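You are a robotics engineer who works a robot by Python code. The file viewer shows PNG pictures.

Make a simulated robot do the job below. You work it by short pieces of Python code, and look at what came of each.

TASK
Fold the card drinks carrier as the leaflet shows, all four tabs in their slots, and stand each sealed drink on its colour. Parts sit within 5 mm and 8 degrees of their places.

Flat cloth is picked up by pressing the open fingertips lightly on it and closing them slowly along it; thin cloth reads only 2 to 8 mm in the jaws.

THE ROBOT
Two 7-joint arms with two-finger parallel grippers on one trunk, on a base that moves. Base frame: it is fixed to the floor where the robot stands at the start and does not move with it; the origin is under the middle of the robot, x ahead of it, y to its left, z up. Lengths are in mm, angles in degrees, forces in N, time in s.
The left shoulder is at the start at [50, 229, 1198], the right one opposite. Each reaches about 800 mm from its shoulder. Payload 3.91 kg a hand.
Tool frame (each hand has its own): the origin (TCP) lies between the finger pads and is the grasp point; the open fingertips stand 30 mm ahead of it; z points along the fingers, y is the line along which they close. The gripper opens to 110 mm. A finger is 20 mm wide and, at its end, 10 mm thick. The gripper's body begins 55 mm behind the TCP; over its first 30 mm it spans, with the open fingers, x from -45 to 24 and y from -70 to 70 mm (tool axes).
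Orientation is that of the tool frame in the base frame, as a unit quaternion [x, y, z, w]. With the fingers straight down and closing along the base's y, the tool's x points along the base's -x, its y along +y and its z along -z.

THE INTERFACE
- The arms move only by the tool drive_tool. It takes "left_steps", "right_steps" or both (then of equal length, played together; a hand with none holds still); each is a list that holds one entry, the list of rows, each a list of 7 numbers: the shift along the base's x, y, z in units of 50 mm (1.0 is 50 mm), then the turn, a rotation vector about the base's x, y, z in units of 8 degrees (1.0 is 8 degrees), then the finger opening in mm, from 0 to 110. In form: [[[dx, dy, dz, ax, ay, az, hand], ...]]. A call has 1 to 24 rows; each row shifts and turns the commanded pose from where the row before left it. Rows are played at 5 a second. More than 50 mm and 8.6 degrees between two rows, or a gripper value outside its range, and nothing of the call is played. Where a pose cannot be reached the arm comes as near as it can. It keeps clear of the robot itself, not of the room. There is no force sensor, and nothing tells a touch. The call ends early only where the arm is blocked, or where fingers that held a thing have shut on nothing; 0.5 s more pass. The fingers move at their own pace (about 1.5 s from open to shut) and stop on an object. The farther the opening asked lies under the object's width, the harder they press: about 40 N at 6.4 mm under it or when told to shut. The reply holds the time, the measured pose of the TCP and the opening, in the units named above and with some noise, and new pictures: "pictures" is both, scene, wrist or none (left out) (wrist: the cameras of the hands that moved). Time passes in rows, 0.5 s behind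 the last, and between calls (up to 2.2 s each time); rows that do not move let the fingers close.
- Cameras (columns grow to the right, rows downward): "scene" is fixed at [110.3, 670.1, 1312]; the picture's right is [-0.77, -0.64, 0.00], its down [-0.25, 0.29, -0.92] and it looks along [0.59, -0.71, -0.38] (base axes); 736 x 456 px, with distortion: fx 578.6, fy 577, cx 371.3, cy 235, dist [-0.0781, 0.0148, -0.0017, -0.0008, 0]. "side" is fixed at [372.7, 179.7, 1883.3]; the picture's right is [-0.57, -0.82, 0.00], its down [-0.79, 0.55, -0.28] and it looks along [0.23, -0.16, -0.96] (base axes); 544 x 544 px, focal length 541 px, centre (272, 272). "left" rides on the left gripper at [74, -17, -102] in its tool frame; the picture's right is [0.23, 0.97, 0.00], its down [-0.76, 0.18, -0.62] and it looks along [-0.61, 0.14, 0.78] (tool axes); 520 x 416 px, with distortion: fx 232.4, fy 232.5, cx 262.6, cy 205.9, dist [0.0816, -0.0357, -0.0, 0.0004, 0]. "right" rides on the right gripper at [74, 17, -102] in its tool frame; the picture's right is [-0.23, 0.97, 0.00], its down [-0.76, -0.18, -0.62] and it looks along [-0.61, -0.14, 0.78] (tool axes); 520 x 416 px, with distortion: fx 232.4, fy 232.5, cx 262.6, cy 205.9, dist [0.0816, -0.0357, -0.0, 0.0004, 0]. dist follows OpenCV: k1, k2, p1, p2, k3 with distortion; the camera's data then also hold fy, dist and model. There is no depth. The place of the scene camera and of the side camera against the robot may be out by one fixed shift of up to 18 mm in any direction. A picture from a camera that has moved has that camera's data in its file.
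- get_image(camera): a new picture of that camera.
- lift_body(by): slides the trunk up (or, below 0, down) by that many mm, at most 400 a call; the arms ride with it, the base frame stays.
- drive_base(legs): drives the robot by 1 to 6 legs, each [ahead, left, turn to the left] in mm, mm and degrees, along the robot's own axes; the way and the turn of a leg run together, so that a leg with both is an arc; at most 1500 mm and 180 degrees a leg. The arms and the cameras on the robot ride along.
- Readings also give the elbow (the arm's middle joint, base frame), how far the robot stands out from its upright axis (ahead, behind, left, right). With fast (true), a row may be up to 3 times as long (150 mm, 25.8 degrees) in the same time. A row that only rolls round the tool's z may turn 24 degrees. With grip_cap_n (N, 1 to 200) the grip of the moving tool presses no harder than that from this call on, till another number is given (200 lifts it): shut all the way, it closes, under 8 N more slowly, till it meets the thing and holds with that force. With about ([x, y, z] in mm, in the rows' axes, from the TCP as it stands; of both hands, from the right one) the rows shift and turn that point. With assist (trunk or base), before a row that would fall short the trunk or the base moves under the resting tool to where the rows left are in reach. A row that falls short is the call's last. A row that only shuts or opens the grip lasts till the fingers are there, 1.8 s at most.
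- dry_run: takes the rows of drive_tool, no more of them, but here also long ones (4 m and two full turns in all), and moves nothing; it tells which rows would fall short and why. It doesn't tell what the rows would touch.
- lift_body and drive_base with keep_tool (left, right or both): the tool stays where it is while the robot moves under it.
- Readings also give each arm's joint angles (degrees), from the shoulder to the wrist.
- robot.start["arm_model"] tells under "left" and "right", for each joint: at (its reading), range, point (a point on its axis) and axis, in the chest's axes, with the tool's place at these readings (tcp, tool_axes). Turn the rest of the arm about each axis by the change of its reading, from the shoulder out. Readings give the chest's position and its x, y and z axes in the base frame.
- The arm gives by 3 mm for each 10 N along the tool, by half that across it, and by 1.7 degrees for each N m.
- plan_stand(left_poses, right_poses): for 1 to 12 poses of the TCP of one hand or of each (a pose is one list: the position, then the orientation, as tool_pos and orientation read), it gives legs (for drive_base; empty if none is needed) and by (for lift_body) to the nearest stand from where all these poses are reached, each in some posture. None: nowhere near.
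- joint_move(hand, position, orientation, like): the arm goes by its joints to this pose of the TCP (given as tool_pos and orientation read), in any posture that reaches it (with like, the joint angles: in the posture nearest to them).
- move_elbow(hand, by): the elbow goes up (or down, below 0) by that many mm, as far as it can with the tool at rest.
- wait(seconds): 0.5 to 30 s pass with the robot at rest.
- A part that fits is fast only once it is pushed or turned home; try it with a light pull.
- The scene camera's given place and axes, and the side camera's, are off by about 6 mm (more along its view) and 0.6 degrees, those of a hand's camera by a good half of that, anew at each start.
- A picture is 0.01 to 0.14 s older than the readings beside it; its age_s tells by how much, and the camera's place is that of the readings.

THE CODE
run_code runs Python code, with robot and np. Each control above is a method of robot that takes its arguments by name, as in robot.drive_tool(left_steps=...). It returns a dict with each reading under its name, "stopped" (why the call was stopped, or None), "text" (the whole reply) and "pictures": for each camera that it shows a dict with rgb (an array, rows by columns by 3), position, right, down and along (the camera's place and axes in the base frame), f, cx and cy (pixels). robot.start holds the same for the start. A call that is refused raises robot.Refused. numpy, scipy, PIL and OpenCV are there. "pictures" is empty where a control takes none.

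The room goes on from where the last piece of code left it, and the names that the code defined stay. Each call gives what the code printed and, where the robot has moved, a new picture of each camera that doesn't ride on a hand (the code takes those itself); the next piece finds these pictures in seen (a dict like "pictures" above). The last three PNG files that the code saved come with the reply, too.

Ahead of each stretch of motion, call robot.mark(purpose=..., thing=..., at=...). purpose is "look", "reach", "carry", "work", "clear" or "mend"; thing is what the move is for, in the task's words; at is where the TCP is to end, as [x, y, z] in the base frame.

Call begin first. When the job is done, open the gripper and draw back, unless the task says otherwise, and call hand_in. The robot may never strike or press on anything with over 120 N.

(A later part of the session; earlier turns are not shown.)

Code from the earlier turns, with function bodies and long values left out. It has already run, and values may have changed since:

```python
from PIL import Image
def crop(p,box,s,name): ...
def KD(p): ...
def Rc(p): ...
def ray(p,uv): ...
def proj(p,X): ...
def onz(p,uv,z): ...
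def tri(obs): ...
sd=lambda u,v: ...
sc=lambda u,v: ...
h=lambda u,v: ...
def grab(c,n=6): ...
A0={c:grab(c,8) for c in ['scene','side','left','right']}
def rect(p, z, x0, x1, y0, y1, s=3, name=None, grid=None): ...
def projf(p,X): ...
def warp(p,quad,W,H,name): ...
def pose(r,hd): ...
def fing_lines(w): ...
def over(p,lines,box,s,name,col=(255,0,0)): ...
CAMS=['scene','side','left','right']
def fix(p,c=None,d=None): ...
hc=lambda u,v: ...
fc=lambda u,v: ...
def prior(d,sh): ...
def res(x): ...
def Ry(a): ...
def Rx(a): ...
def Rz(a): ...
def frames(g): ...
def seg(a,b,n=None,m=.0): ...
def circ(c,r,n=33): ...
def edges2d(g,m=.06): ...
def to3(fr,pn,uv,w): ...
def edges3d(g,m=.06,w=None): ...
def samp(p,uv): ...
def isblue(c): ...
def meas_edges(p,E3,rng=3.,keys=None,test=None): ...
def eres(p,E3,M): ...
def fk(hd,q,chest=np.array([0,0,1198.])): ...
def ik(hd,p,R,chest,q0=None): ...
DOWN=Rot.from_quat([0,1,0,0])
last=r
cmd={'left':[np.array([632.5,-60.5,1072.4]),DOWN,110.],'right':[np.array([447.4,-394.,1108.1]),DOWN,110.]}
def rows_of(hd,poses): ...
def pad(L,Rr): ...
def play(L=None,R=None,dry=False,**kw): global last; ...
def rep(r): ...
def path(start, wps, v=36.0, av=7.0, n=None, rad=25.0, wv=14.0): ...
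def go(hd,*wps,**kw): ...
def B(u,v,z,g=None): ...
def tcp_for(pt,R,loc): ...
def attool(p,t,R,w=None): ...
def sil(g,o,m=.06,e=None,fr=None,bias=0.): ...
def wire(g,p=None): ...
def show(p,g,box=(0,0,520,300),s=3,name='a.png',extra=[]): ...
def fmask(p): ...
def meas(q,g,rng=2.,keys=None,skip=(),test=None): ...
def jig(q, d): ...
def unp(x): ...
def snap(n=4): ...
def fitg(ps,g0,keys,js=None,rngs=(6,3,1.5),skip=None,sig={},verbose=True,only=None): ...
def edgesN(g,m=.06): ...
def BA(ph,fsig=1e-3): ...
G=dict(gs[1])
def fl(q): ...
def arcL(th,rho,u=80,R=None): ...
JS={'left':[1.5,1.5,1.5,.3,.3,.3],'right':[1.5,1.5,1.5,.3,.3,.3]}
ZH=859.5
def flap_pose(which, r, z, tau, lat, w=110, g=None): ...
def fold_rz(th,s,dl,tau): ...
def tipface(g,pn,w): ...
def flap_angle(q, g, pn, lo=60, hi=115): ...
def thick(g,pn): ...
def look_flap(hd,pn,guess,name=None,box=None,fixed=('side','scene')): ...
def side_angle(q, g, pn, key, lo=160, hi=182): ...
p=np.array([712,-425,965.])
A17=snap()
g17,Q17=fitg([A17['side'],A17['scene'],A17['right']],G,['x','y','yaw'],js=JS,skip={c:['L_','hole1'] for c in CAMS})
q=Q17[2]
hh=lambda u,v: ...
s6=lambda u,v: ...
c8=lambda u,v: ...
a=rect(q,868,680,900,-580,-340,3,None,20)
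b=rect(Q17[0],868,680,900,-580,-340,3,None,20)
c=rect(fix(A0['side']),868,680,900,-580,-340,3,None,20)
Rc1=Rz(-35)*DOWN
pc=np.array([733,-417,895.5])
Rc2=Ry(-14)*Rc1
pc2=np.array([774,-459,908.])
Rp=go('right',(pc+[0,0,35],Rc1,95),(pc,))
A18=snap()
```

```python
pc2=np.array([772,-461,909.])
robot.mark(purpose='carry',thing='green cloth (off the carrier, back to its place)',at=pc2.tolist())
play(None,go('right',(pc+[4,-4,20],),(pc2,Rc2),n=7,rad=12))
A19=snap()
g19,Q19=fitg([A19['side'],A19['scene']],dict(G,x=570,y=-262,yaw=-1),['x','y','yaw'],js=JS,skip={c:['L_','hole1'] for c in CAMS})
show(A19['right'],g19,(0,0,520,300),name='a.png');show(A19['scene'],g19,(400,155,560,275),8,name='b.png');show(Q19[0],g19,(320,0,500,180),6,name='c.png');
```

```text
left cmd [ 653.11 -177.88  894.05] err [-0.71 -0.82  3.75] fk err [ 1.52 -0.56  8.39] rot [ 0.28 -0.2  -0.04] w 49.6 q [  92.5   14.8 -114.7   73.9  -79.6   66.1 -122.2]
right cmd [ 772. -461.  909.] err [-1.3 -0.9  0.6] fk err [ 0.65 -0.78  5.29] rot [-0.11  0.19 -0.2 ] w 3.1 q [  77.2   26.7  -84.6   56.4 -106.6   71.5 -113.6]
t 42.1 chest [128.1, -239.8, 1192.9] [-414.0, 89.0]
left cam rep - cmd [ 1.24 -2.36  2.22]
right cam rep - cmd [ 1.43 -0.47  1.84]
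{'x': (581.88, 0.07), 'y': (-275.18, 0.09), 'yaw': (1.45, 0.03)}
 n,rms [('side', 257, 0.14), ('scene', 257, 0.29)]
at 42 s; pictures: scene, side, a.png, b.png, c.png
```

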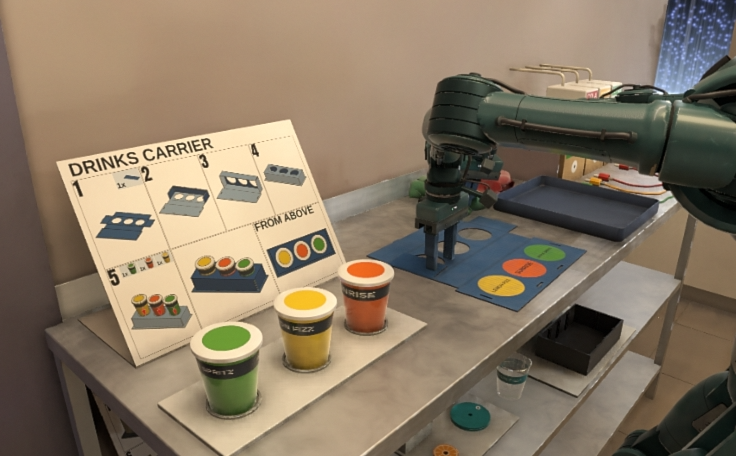

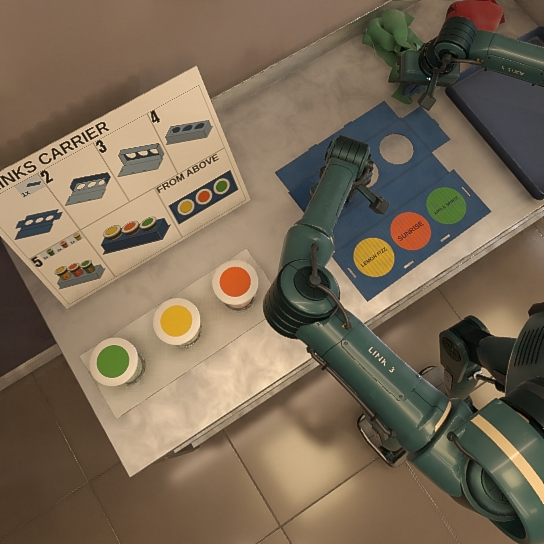

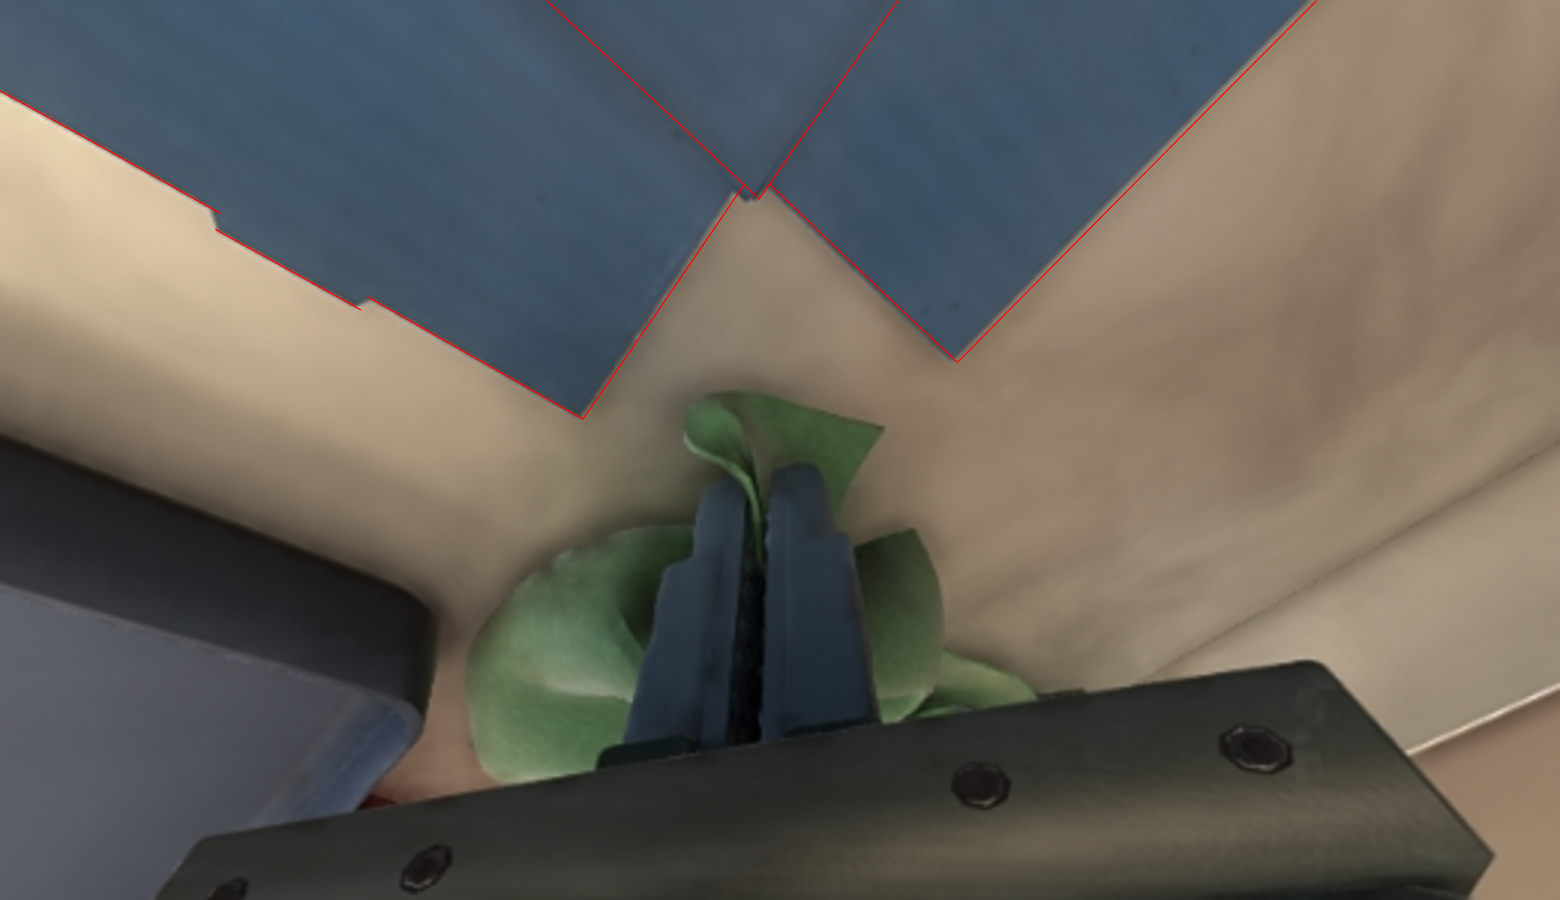

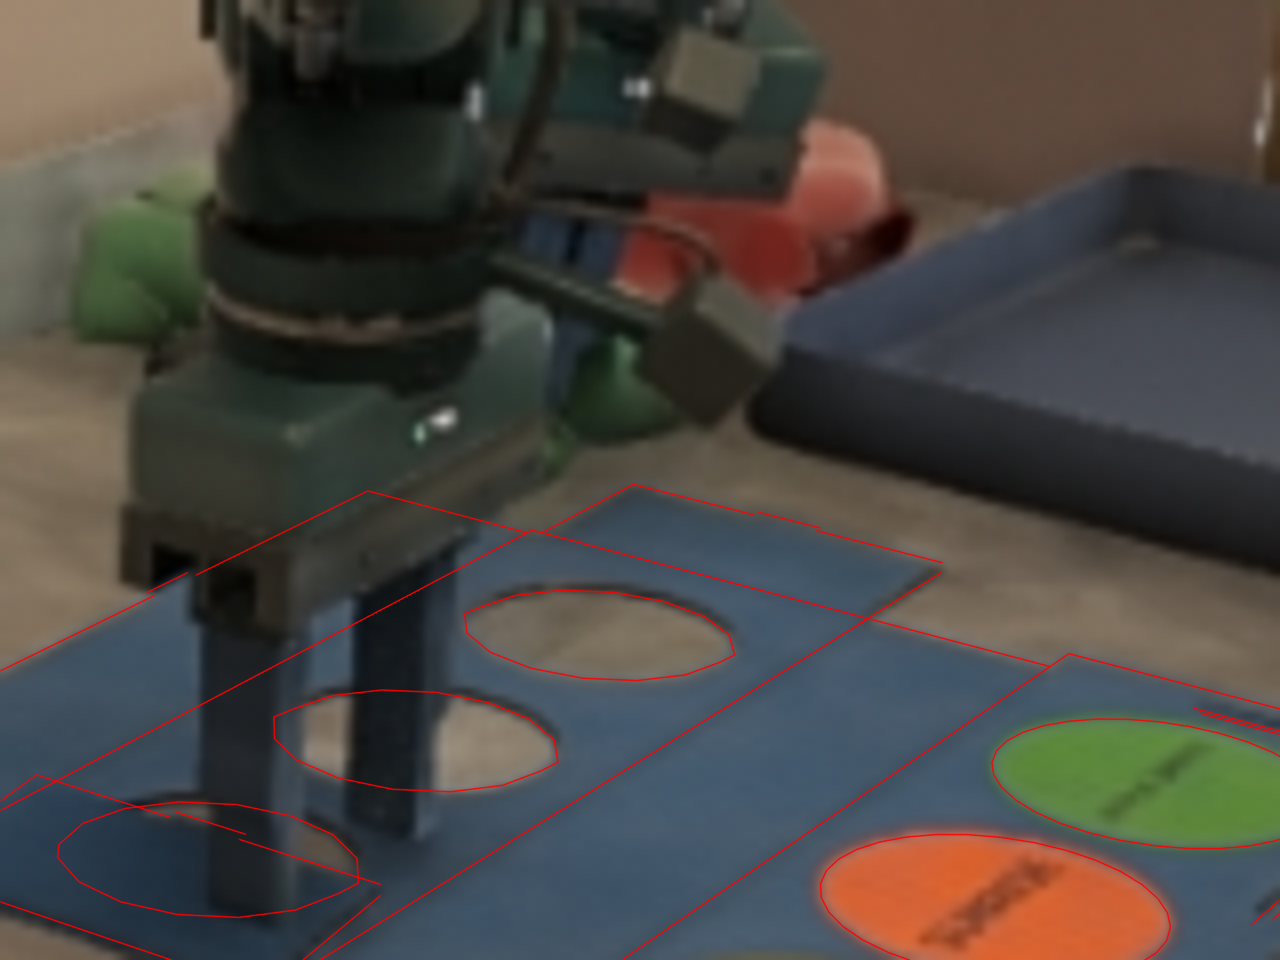

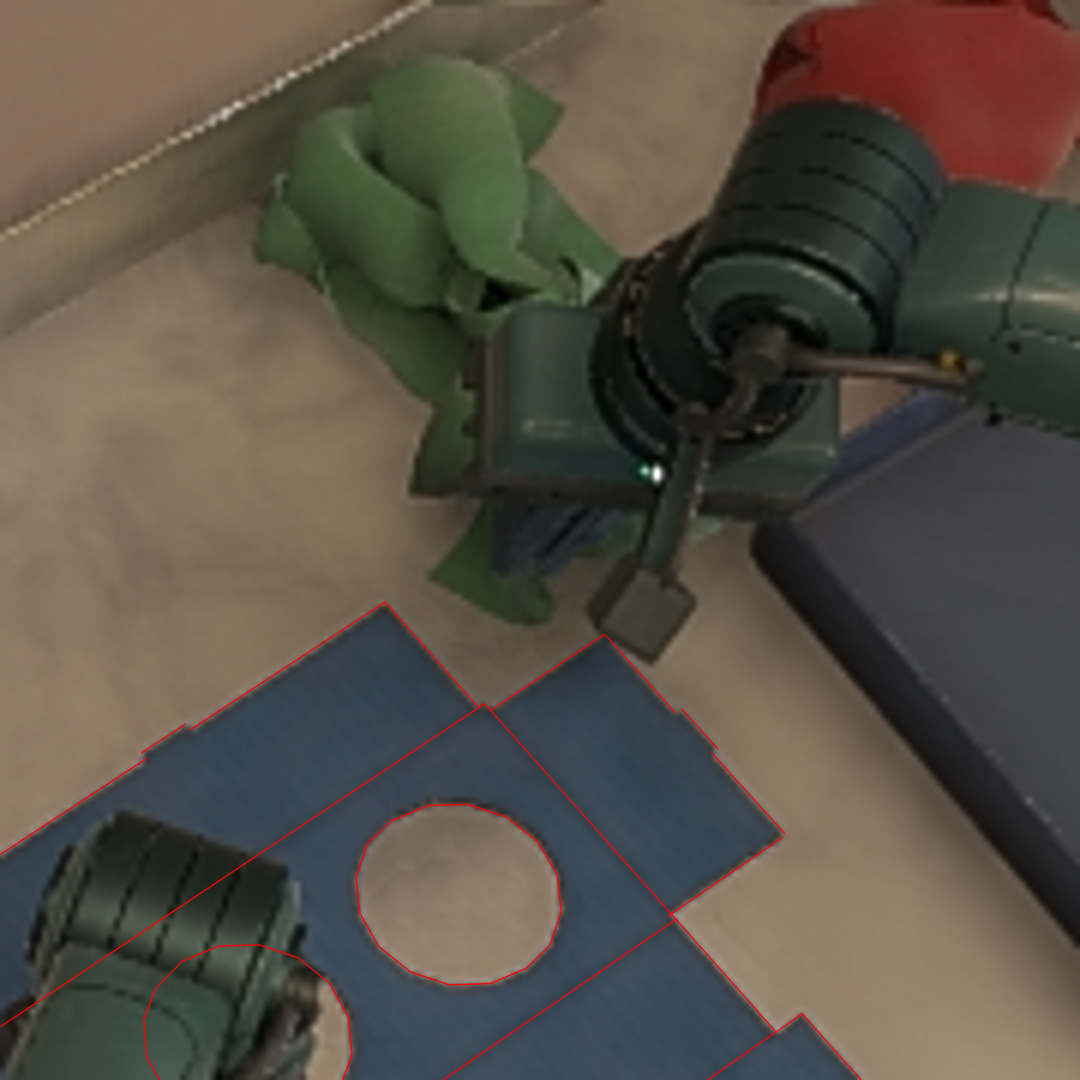

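```python
G.update(x=g19['x'],y=g19['y'],yaw=g19['yaw'])
Gt=dict(G,x=568.5,y=-263)
pl=cmd['left'][0]+[-15,13.5,-2]
Lp=go('left',(cmd['left'][0]+[0,0,-2],),(pl,),n=6,rad=1)
pc3=pc2+[6,-7,-6]
Rp=go('right',(pc3,),n=3)+[(pc3,Rc2,32)]*3
robot.mark(purpose='mend',thing='card drinks carrier (slide it back) and green cloth (let go)',at=pl.tolist())
play(Lp,Rp)
e=flap_pose('R',60,885,3,80,110,Gt)
robot.mark(purpose='reach',thing='right end flap of the carrier',at=e[0].tolist())
play(None,go('right',(pc3+[-14,2,55],None,36),(e[0]+[20,0,30],e[1],110),e))
A20=snap()
g20,Q20=fitg([A20['side'],A20['scene']],Gt,['x','y','yaw'],js=JS,skip={c:['L_','hole1'] for c in CAMS})
g20,Q20=fitg([A20['side'],A20['scene'],A20['right']],g20,['x','y','yaw','dR','c'],js=JS,skip={c:['L_','hole1'] for c in CAMS})
show(Q20[2],g20,(0,0,520,300),name='a.png');show(A20['left'],g20,name='b.png');show(Q20[0],g20,(320,0,500,180),6,name='c.png');
```

```text
left cmd [ 638.11 -164.38  892.05] err [ 3.39 -2.92  6.35] fk err [ 3.06 -2.   10.09] rot [ 0.17 -0.55 -0.14] w 49.3 q [  93.5   18.1 -115.5   79.6  -81.2   64.8 -119.8]
right cmd [ 778. -468.  903.] err [-1.  -0.7 -0.5] fk err [-0.37 -0.01  4.32] rot [ 0.15 -0.02  0.08] w 31.9 q [  76.6   26.1  -84.4   53.7 -106.2   70.3 -115.8]
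t 43.5 chest [128.2, -240.1, 1192.9] [-414.0, 89.0]
left cmd [ 638.11 -164.38  892.05] err [ 3.19 -2.82  6.35] fk err [ 3.06 -2.   10.09] rot [ 0.17 -0.55 -0.14] w 49.3 q [  93.5   18.1 -115.5   79.6  -81.2   64.8 -119.8]
right cmd [ 652.44 -417.81  919.83] err [-0.64 -0.29 -0.13] fk err [1.44 0.34 4.56] rot [-0.14 -0.03 -0.3 ] w 109.9 q [  77.2   35.5  -85.8   83.   -98.    83.4 -133.8]
t 46.4 chest [128.1, -240.0, 1193.0] [-414.0, 89.0]
left cam rep - cmd [ 2.94 -4.26  4.32]
right cam rep - cmd [ 0.93 -0.25  0.32]
{'x': (570.43, 0.07), 'y': (-264.47, 0.09), 'yaw': (1.98, 0.03)}
 n,rms [('side', 244, 0.15), ('scene', 241, 0.23)]
{'x': (570.49, 0.07), 'y': (-264.49, 0.09), 'yaw': (1.96, 0.03), 'dR': (-0.08, 0.41), 'c': (-0.56, 0.22)}
 jig right [ 0.82  0.33  0.94 -0.29  0.09 -0.35]
 n,rms [('side', 244, 0.14), ('scene', 240, 0.22), ('right', 91, 0.12)]
at 46 s; pictures: scene, side, a.png, b.png, c.png
```

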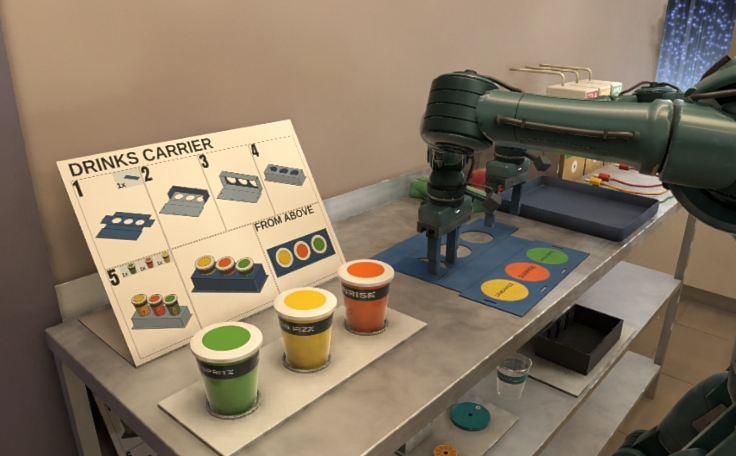

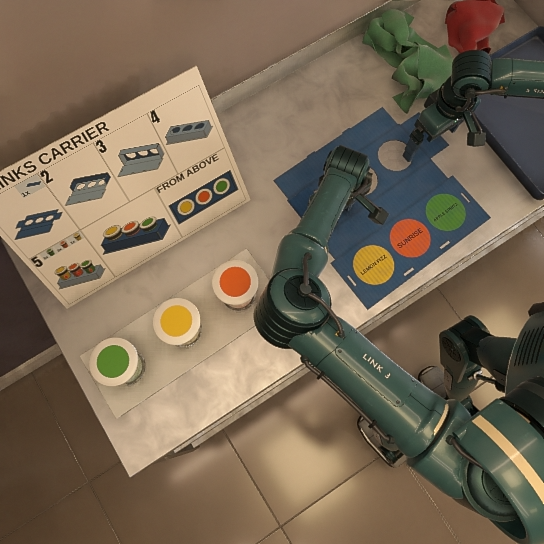

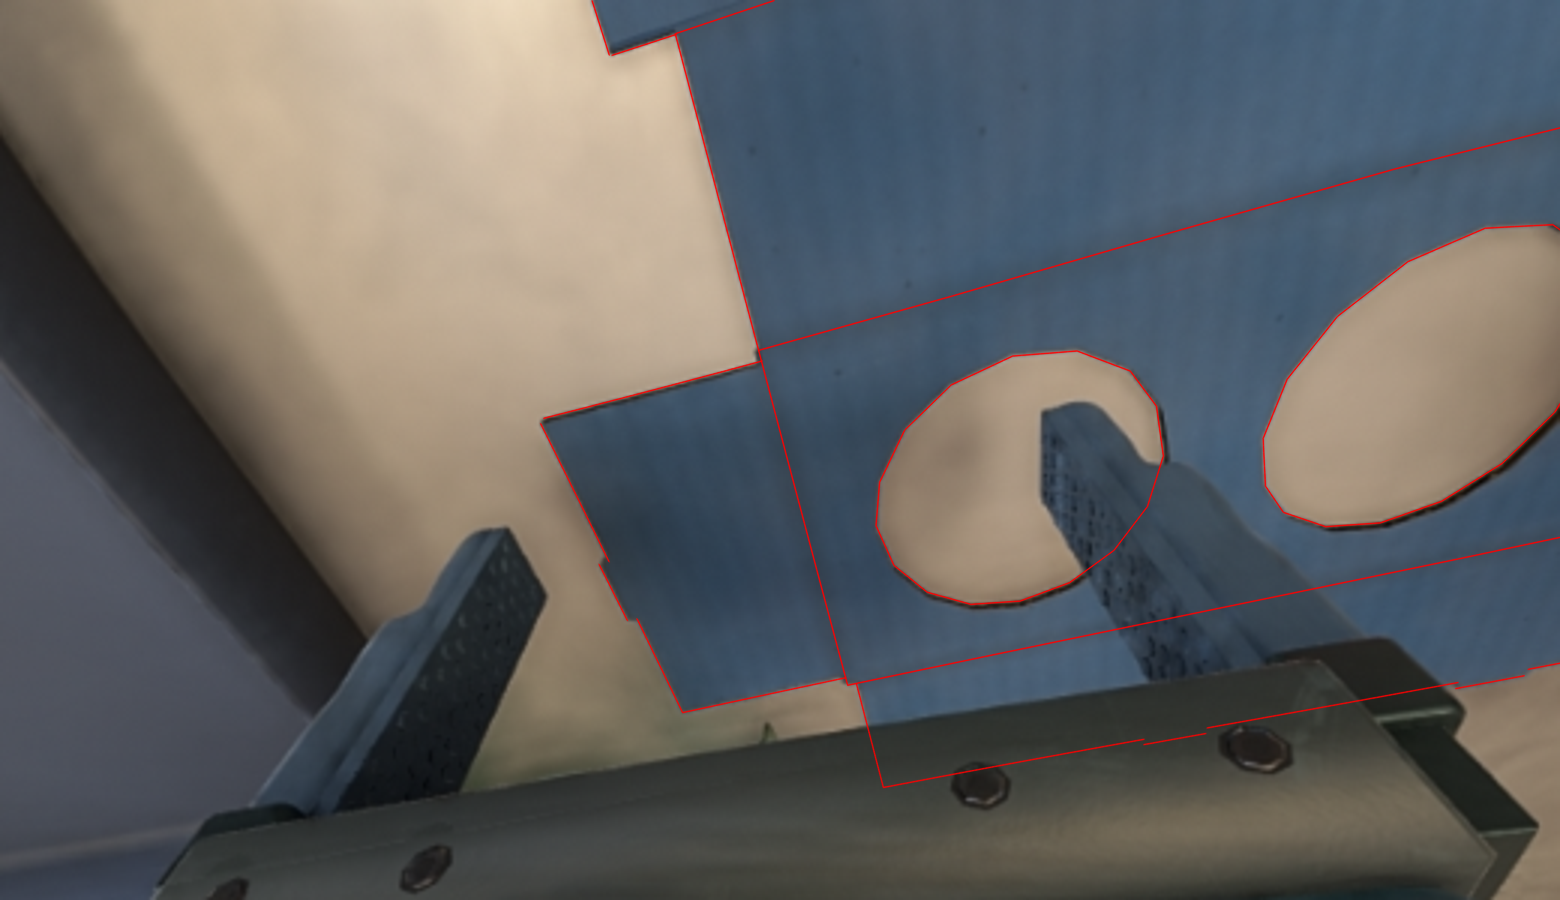

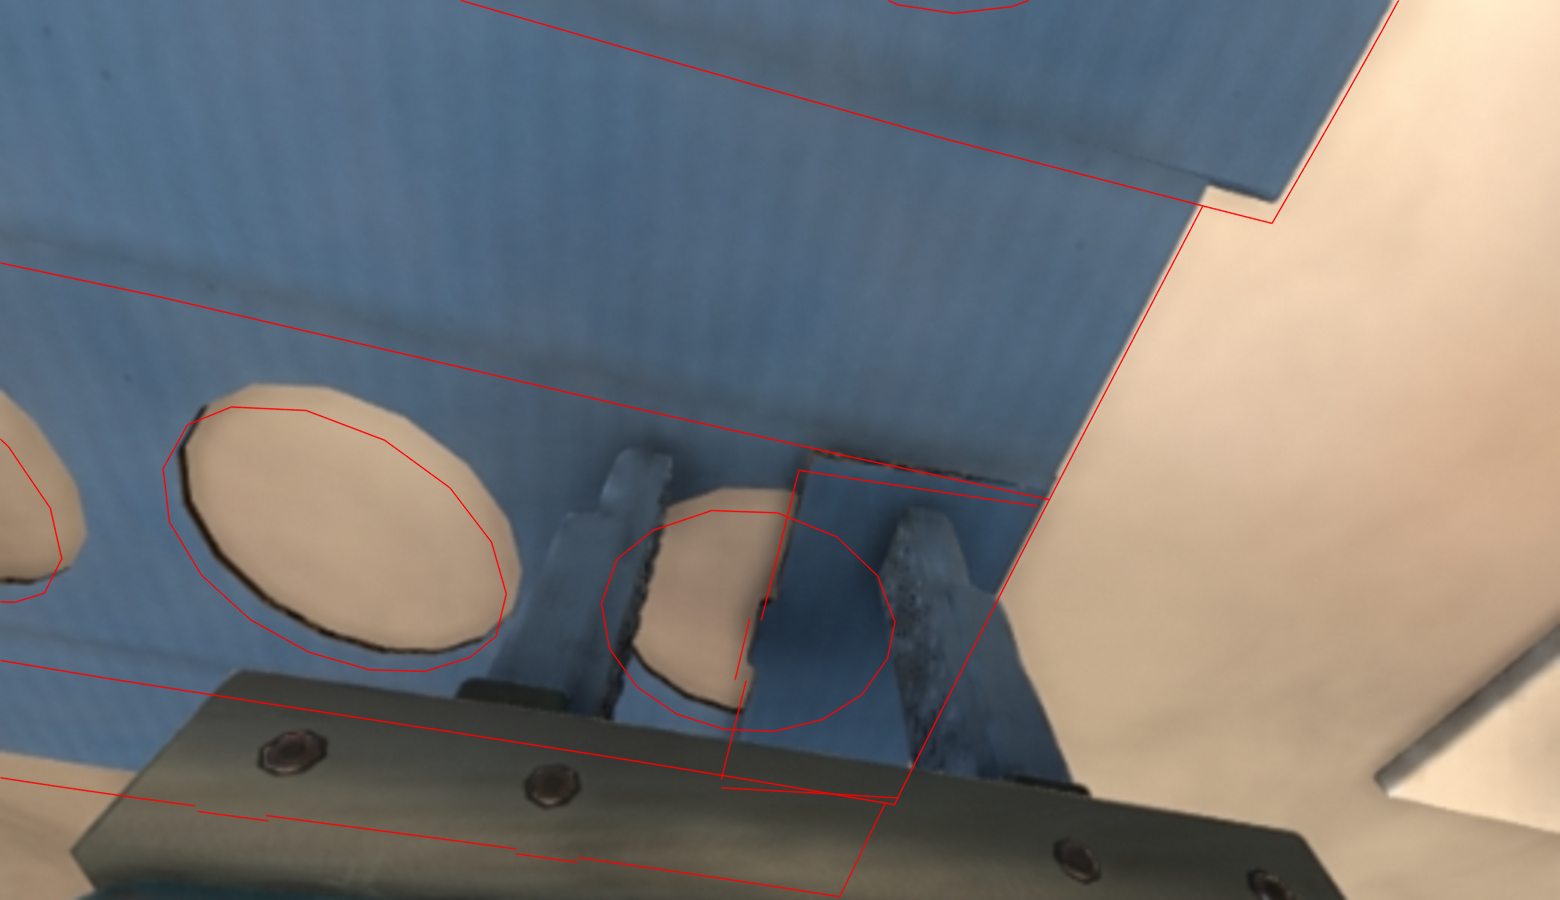

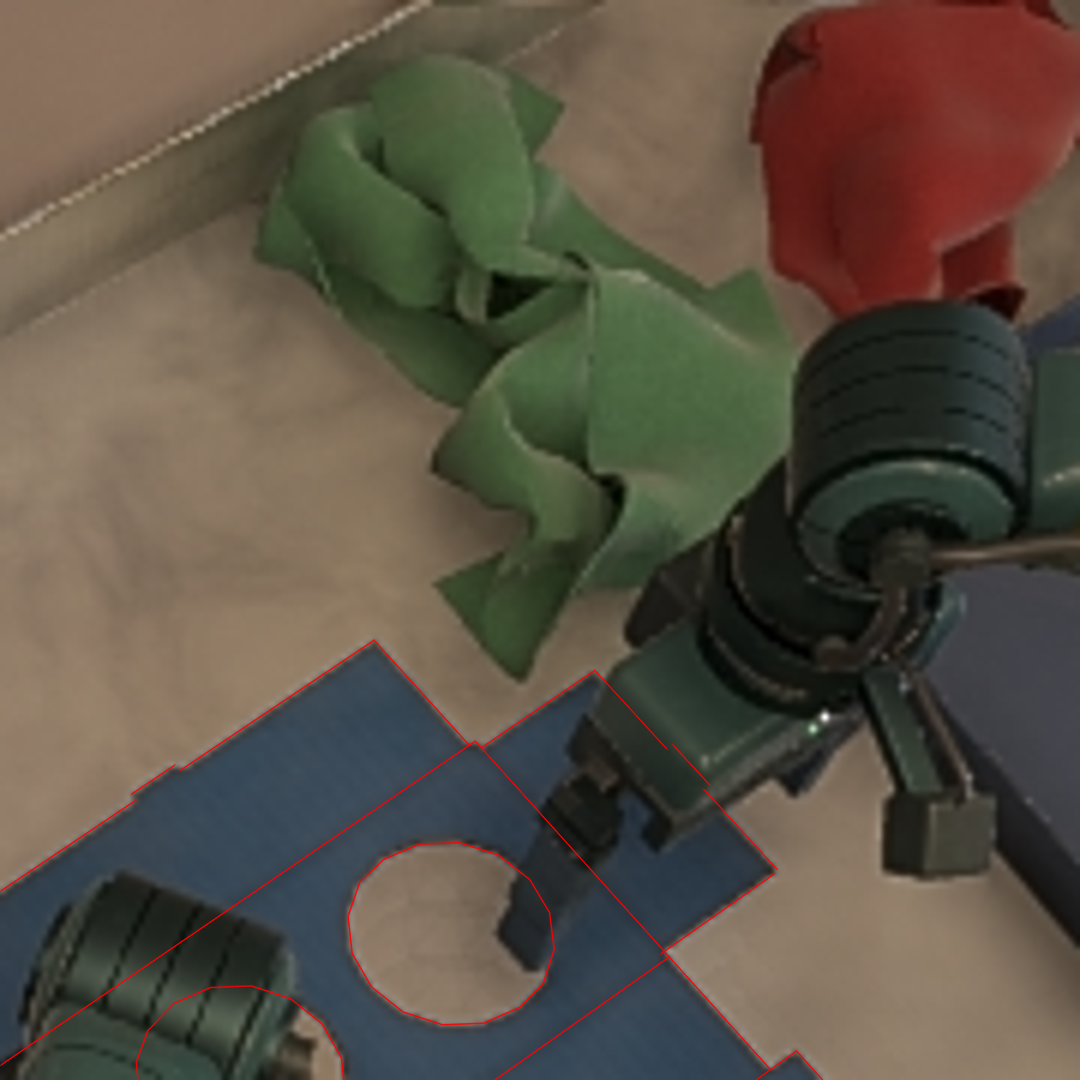

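```python
G.update(x=g20['x'],y=g20['y'],yaw=g20['yaw'])
def pick(which,lat,z0,rho,w=110,ths=(0,5,15,28,39),tau0=2.3,tau1=8):
    return [flap_pose(which,rho*np.cos(np.radians(t)),z0+(1.2 if t else 0)+rho*np.sin(np.radians(t)),tau0+(tau1-tau0)*t/40,lat,w) for t in ths]
Rp=go('right',flap_pose('R',56.5,862,2.3,80),flap_pose('R',55,857.3,2.3,80),n=4,rad=3)+[flap_pose('R',51.5,857.2,2.3,80)]+pick('R',80,857.3,49.6)+[flap_pose('R',49,889,9,80),flap_pose('R',58,878,10,80)]
Lp=go('left',(cmd['left'][0]+[3,-4,0],),n=3)
robot.mark(purpose='work',thing='right end flap of the carrier (lift its edge)',at=Rp[-1][0].tolist())
play(Lp,Rp)
A21=snap()
SK={c:['L_','hole1'] for c in CAMS}
g21,Q21=fitg([A21['side'],A21['scene'],A21['right']],dict(G,dR=10),['x','y','yaw','dR'],js=JS,skip=SK)
show(Q21[2],g21,(0,0,520,300),name='a.png');
```

```text
left cmd [ 641.11 -168.38  892.05] err [-0.01  0.38  4.95] fk err [1.39 0.07 9.12] rot [ 0.97 -0.07  0.19] w 50.2 q [  93.2   17.1 -115.4   78.2  -80.8   65.8 -119.9]
right cmd [ 655.9  -421.19  919.06] err [-2.3   1.59 -0.26] fk err [-0.39  1.5   3.  ] rot [-0.01 -0.17 -0.02] w 109.9 q [  74.7   38.1  -82.7   82.4  -94.1   79.6 -139.1]
t 49.2 chest [127.1, -240.1, 1194.3] [-414.0, 89.0]
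left cam rep - cmd [ 1.24 -1.86  5.22]
right cam rep - cmd [-1.08  0.19  1.33]
{'x': (570.99, 0.07), 'y': (-265.29, 0.09), 'yaw': (2.05, 0.03), 'dR': (7.2, 0.52)}
 jig right [-0.73  1.75  0.33 -0.04 -0.09 -0.01]
 n,rms [('side', 252, 0.13), ('scene', 233, 0.23), ('right', 89, 0.11)]
at 49 s; pictures: scene, side, a.png
```

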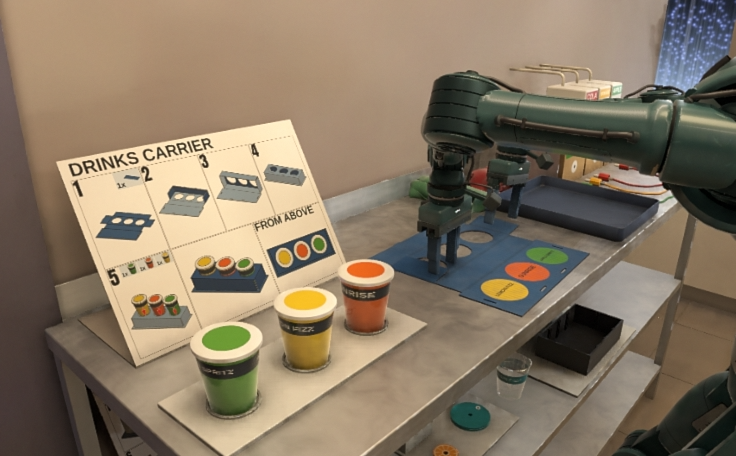

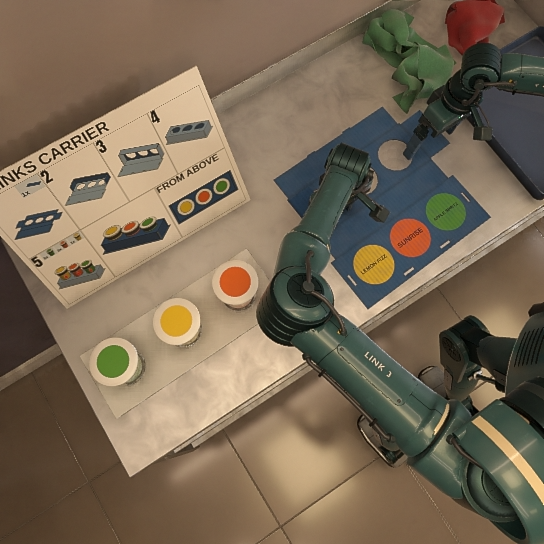

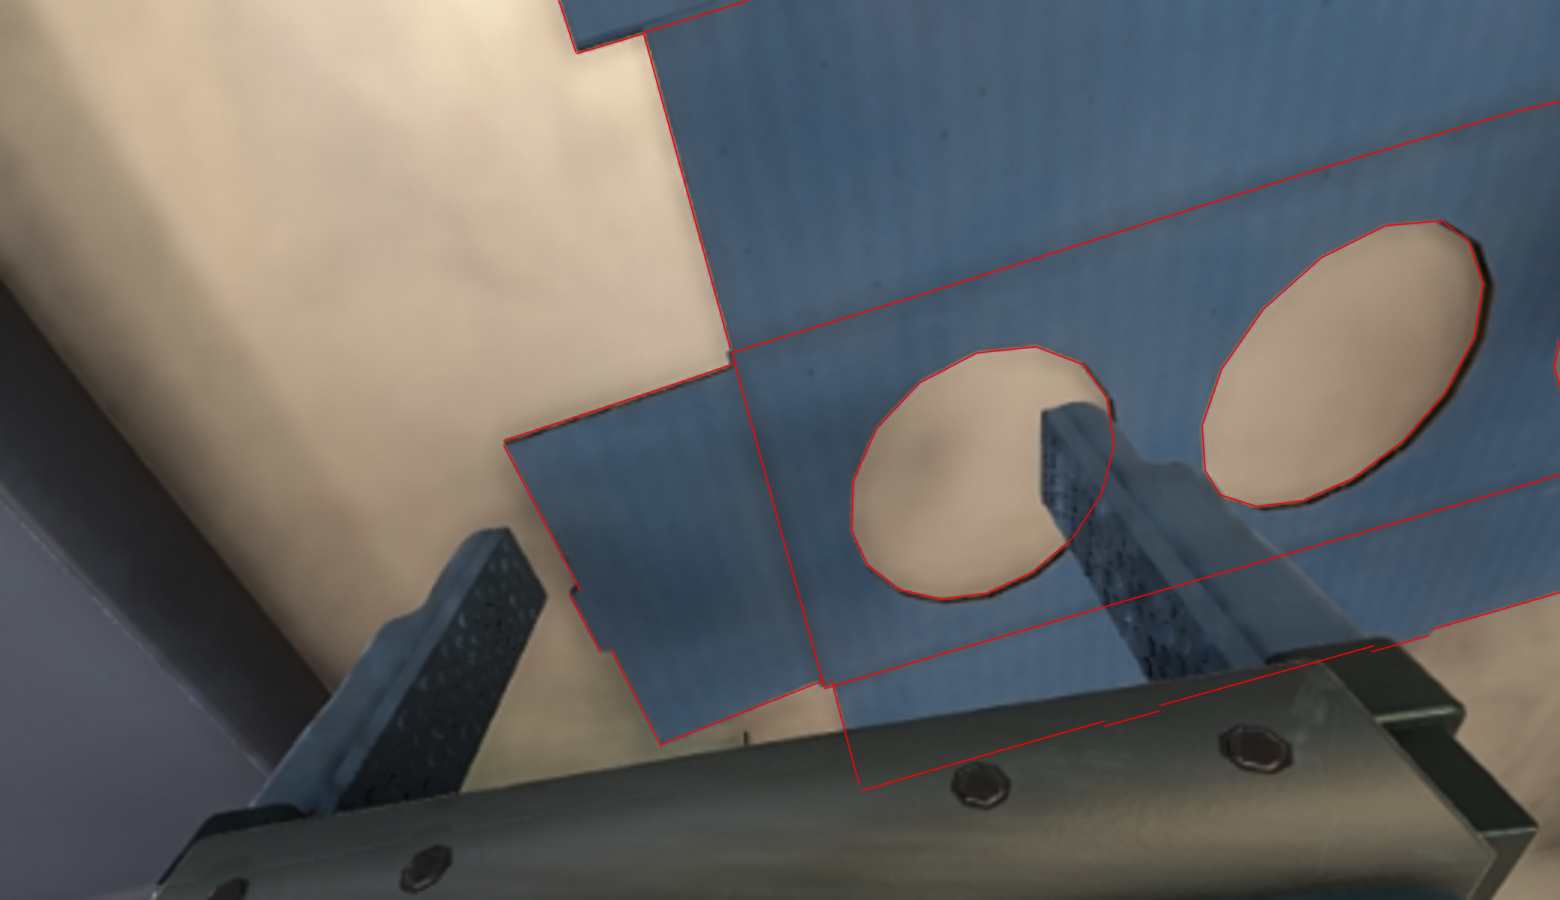

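```python
G.update(x=g21['x'],y=g21['y'],yaw=g21['yaw'])
def sweep(which,lat,th0,tau=13,w0=110,w1=50,s0=4.0,zend=862.5):
    pr=[(th0,s0,0,tau,0),(th0,s0,3,tau,0),(th0+4,s0,3.8,tau,0),(th0+11,s0,4,tau,0),(30,s0+.4,4.3,tau,0),(44,5,4.6,tau,0),(59,5,5,tau,0),(75,5,5,tau,.2),(92,5,5,tau*.85,.4),(112,5,5,tau*.7,.6),(132,4,5,tau*.55,.8),(150,3,4.5,4,1),(163,2,4.5,3,1),(171,1.5,5,2.5,1)]
    return [flap_pose(which,*fold_rz(t,s,dl,ta),ta,lat,w0+(w1-w0)*k) for t,s,dl,ta,k in pr]+[flap_pose(which,-46,zend,2.5,lat,w1)]
Rp=go('right',flap_pose('R',57.5,860.6,13,80),n=3)+sweep('R',80,7.2)
robot.mark(purpose='work',thing='right end flap of the carrier (fold and press the crease)',at=Rp[-1][0].tolist())
play(None,Rp,grip_cap_n=200)
A22=snap()
SK={c:['L_','hole1','R_','hole-1'] for c in CAMS}
g22,Q22=fitg([A22['side'],A22['scene']],dict(G,dR=172.3),['x','y','yaw'],js=JS,skip=SK)
show(attool(A22['right'],*pose(last,'right'),50),g22,(0,0,520,300),name='a.png');
```

```text
left cmd [ 641.11 -168.38  892.05] err [-0.01  0.48  4.95] fk err [ 1.82 -0.06  9.12] rot [ 0.86 -0.19  0.19] w 50.0 q [  93.2   17.1 -115.4   78.2  -80.9   65.7 -119.9]
right cmd [ 653.82 -342.93  895.56] err [-0.82  0.83  4.04] fk err [0.4  0.1  8.33] rot [-0.21 -0.05  0.01] w 49.7 q [  76.    24.2  -87.5   77.6 -100.4   82.3 -128.5]
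t 53.1 chest [127.5, -240.5, 1194.8] [-414.0, 89.0]
left cam rep - cmd [ 1.04 -1.76  5.12]
right cam rep - cmd [-0.42  0.15  5.6 ]
{'x': (570.85, 0.08), 'y': (-265.24, 0.1), 'yaw': (1.92, 0.04)}
 n,rms [('side', 188, 0.13), ('scene', 197, 0.2)]
at 53 s; pictures: scene, side, a.png
```

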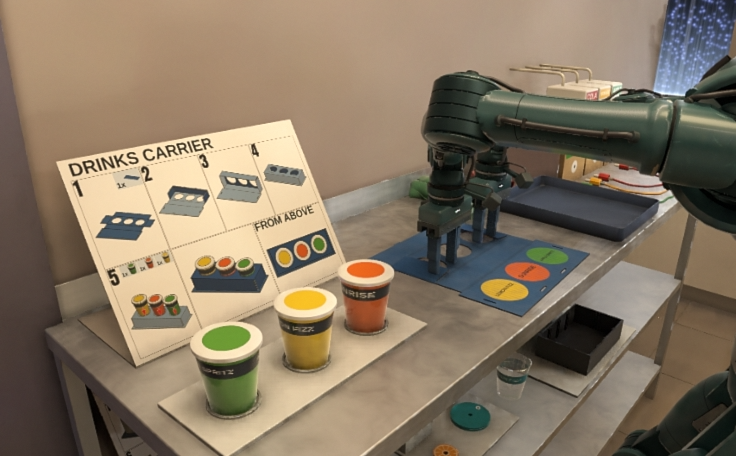

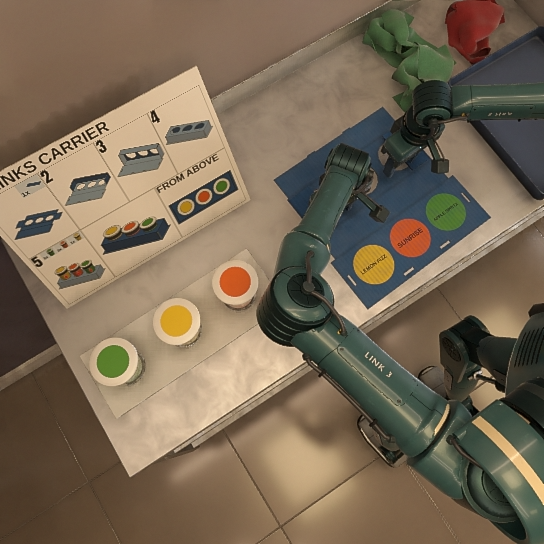

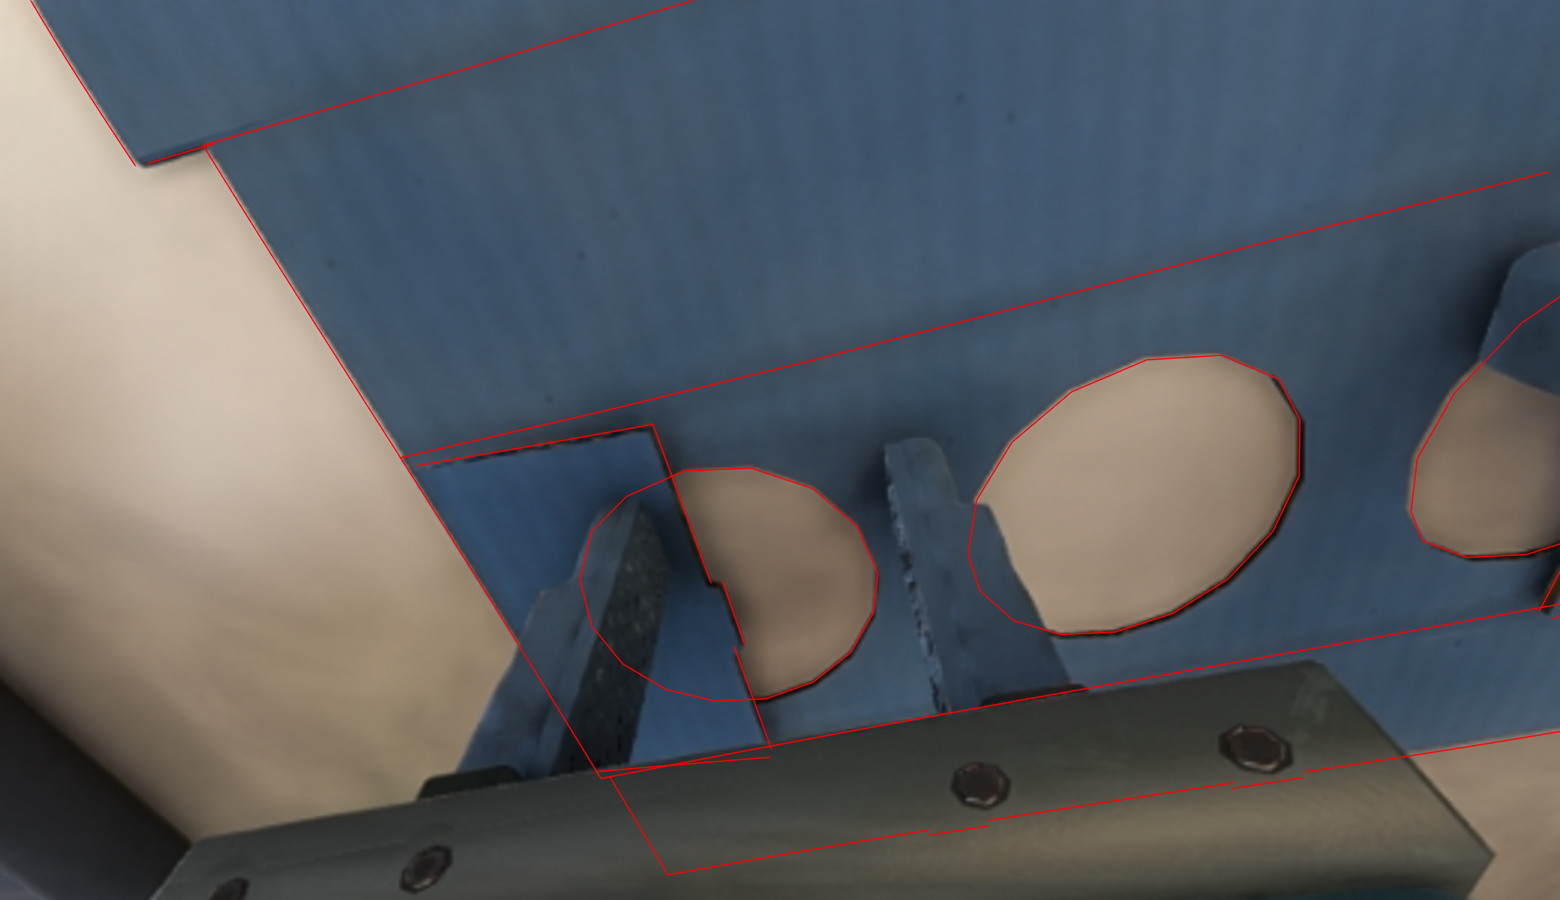

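```python
G.update(x=g22['x'],y=g22['y'],yaw=g22['yaw'],dR=172.3)
def unfold(which,lat,w=50,tau=2.5,r0=46):
    return [flap_pose(which,rho*np.cos(np.radians(t))+1.5*np.sin(np.radians(t)),ZH+rho*np.sin(np.radians(t))-1.5*np.cos(np.radians(t)),tau,lat,w) for t,rho in((166,r0),(150,(r0*2+47)/3),(129,(r0+94)/3),(107,47),(90,48),(83,55),(88,66))]
Lp=unfold('L',72,r0=32)+[flap_pose('L',-15,928,1,76,56),flap_pose('L',-22,925,0,77,64)]
robot.mark(purpose='clear',thing='left end flap of the carrier',at=Lp[-1][0].tolist())
play(Lp)
A23=snap()
SK={c:['L_','R_','hole-1'] for c in CAMS}
g23,Q23=fitg([A23['side'],A23['scene'],A23['left']],dict(G,dL=88),['x','y','yaw'],js=JS,skip=SK)
a=flap_angle(Q23[2],g23,'L',70,115); print(a); g23['dL']=a[0]
show(Q23[2],g23,(0,0,520,300),name='a.png');over(Q23[2],thick(g23,'L'),(260,100,400,265),7,'b.png');
```

```text
left cmd [ 644.59 -166.59  957.  ] err [-1.09 -0.31 -1.7 ] fk err [-0.24 -0.21  3.09] rot [-0.11 -0.12 -0.08] w 64.5 q [  99.4   18.1 -113.3   80.2  -76.9   71.8 -119.9]
right cmd [ 653.82 -342.93  895.56] err [-0.72  1.03  3.84] fk err [0.05 0.22 8.65] rot [-0.32 -0.05 -0.22] w 49.7 q [  76.1   24.1  -87.6   77.6 -100.4   82.5 -128.3]
t 55.3 chest [128.5, -240.4, 1193.7] [-414.0, 89.0]
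left cam rep - cmd [-0.9  -0.64 -1.1 ]
right cam rep - cmd [ 0.48 -0.45  5.8 ]
{'x': (570.87, 0.08), 'y': (-265.21, 0.1), 'yaw': (1.93, 0.04)}
 jig left [-0.51  0.18 -0.32 -0.18 -0.01  0.27]
 n,rms [('side', 177, 0.14), ('scene', 223, 0.21), ('left', 71, 0.11)]
(103.75464893125232, 0.21427054703235626)
at 55 s; pictures: scene, side, a.png, b.png
```

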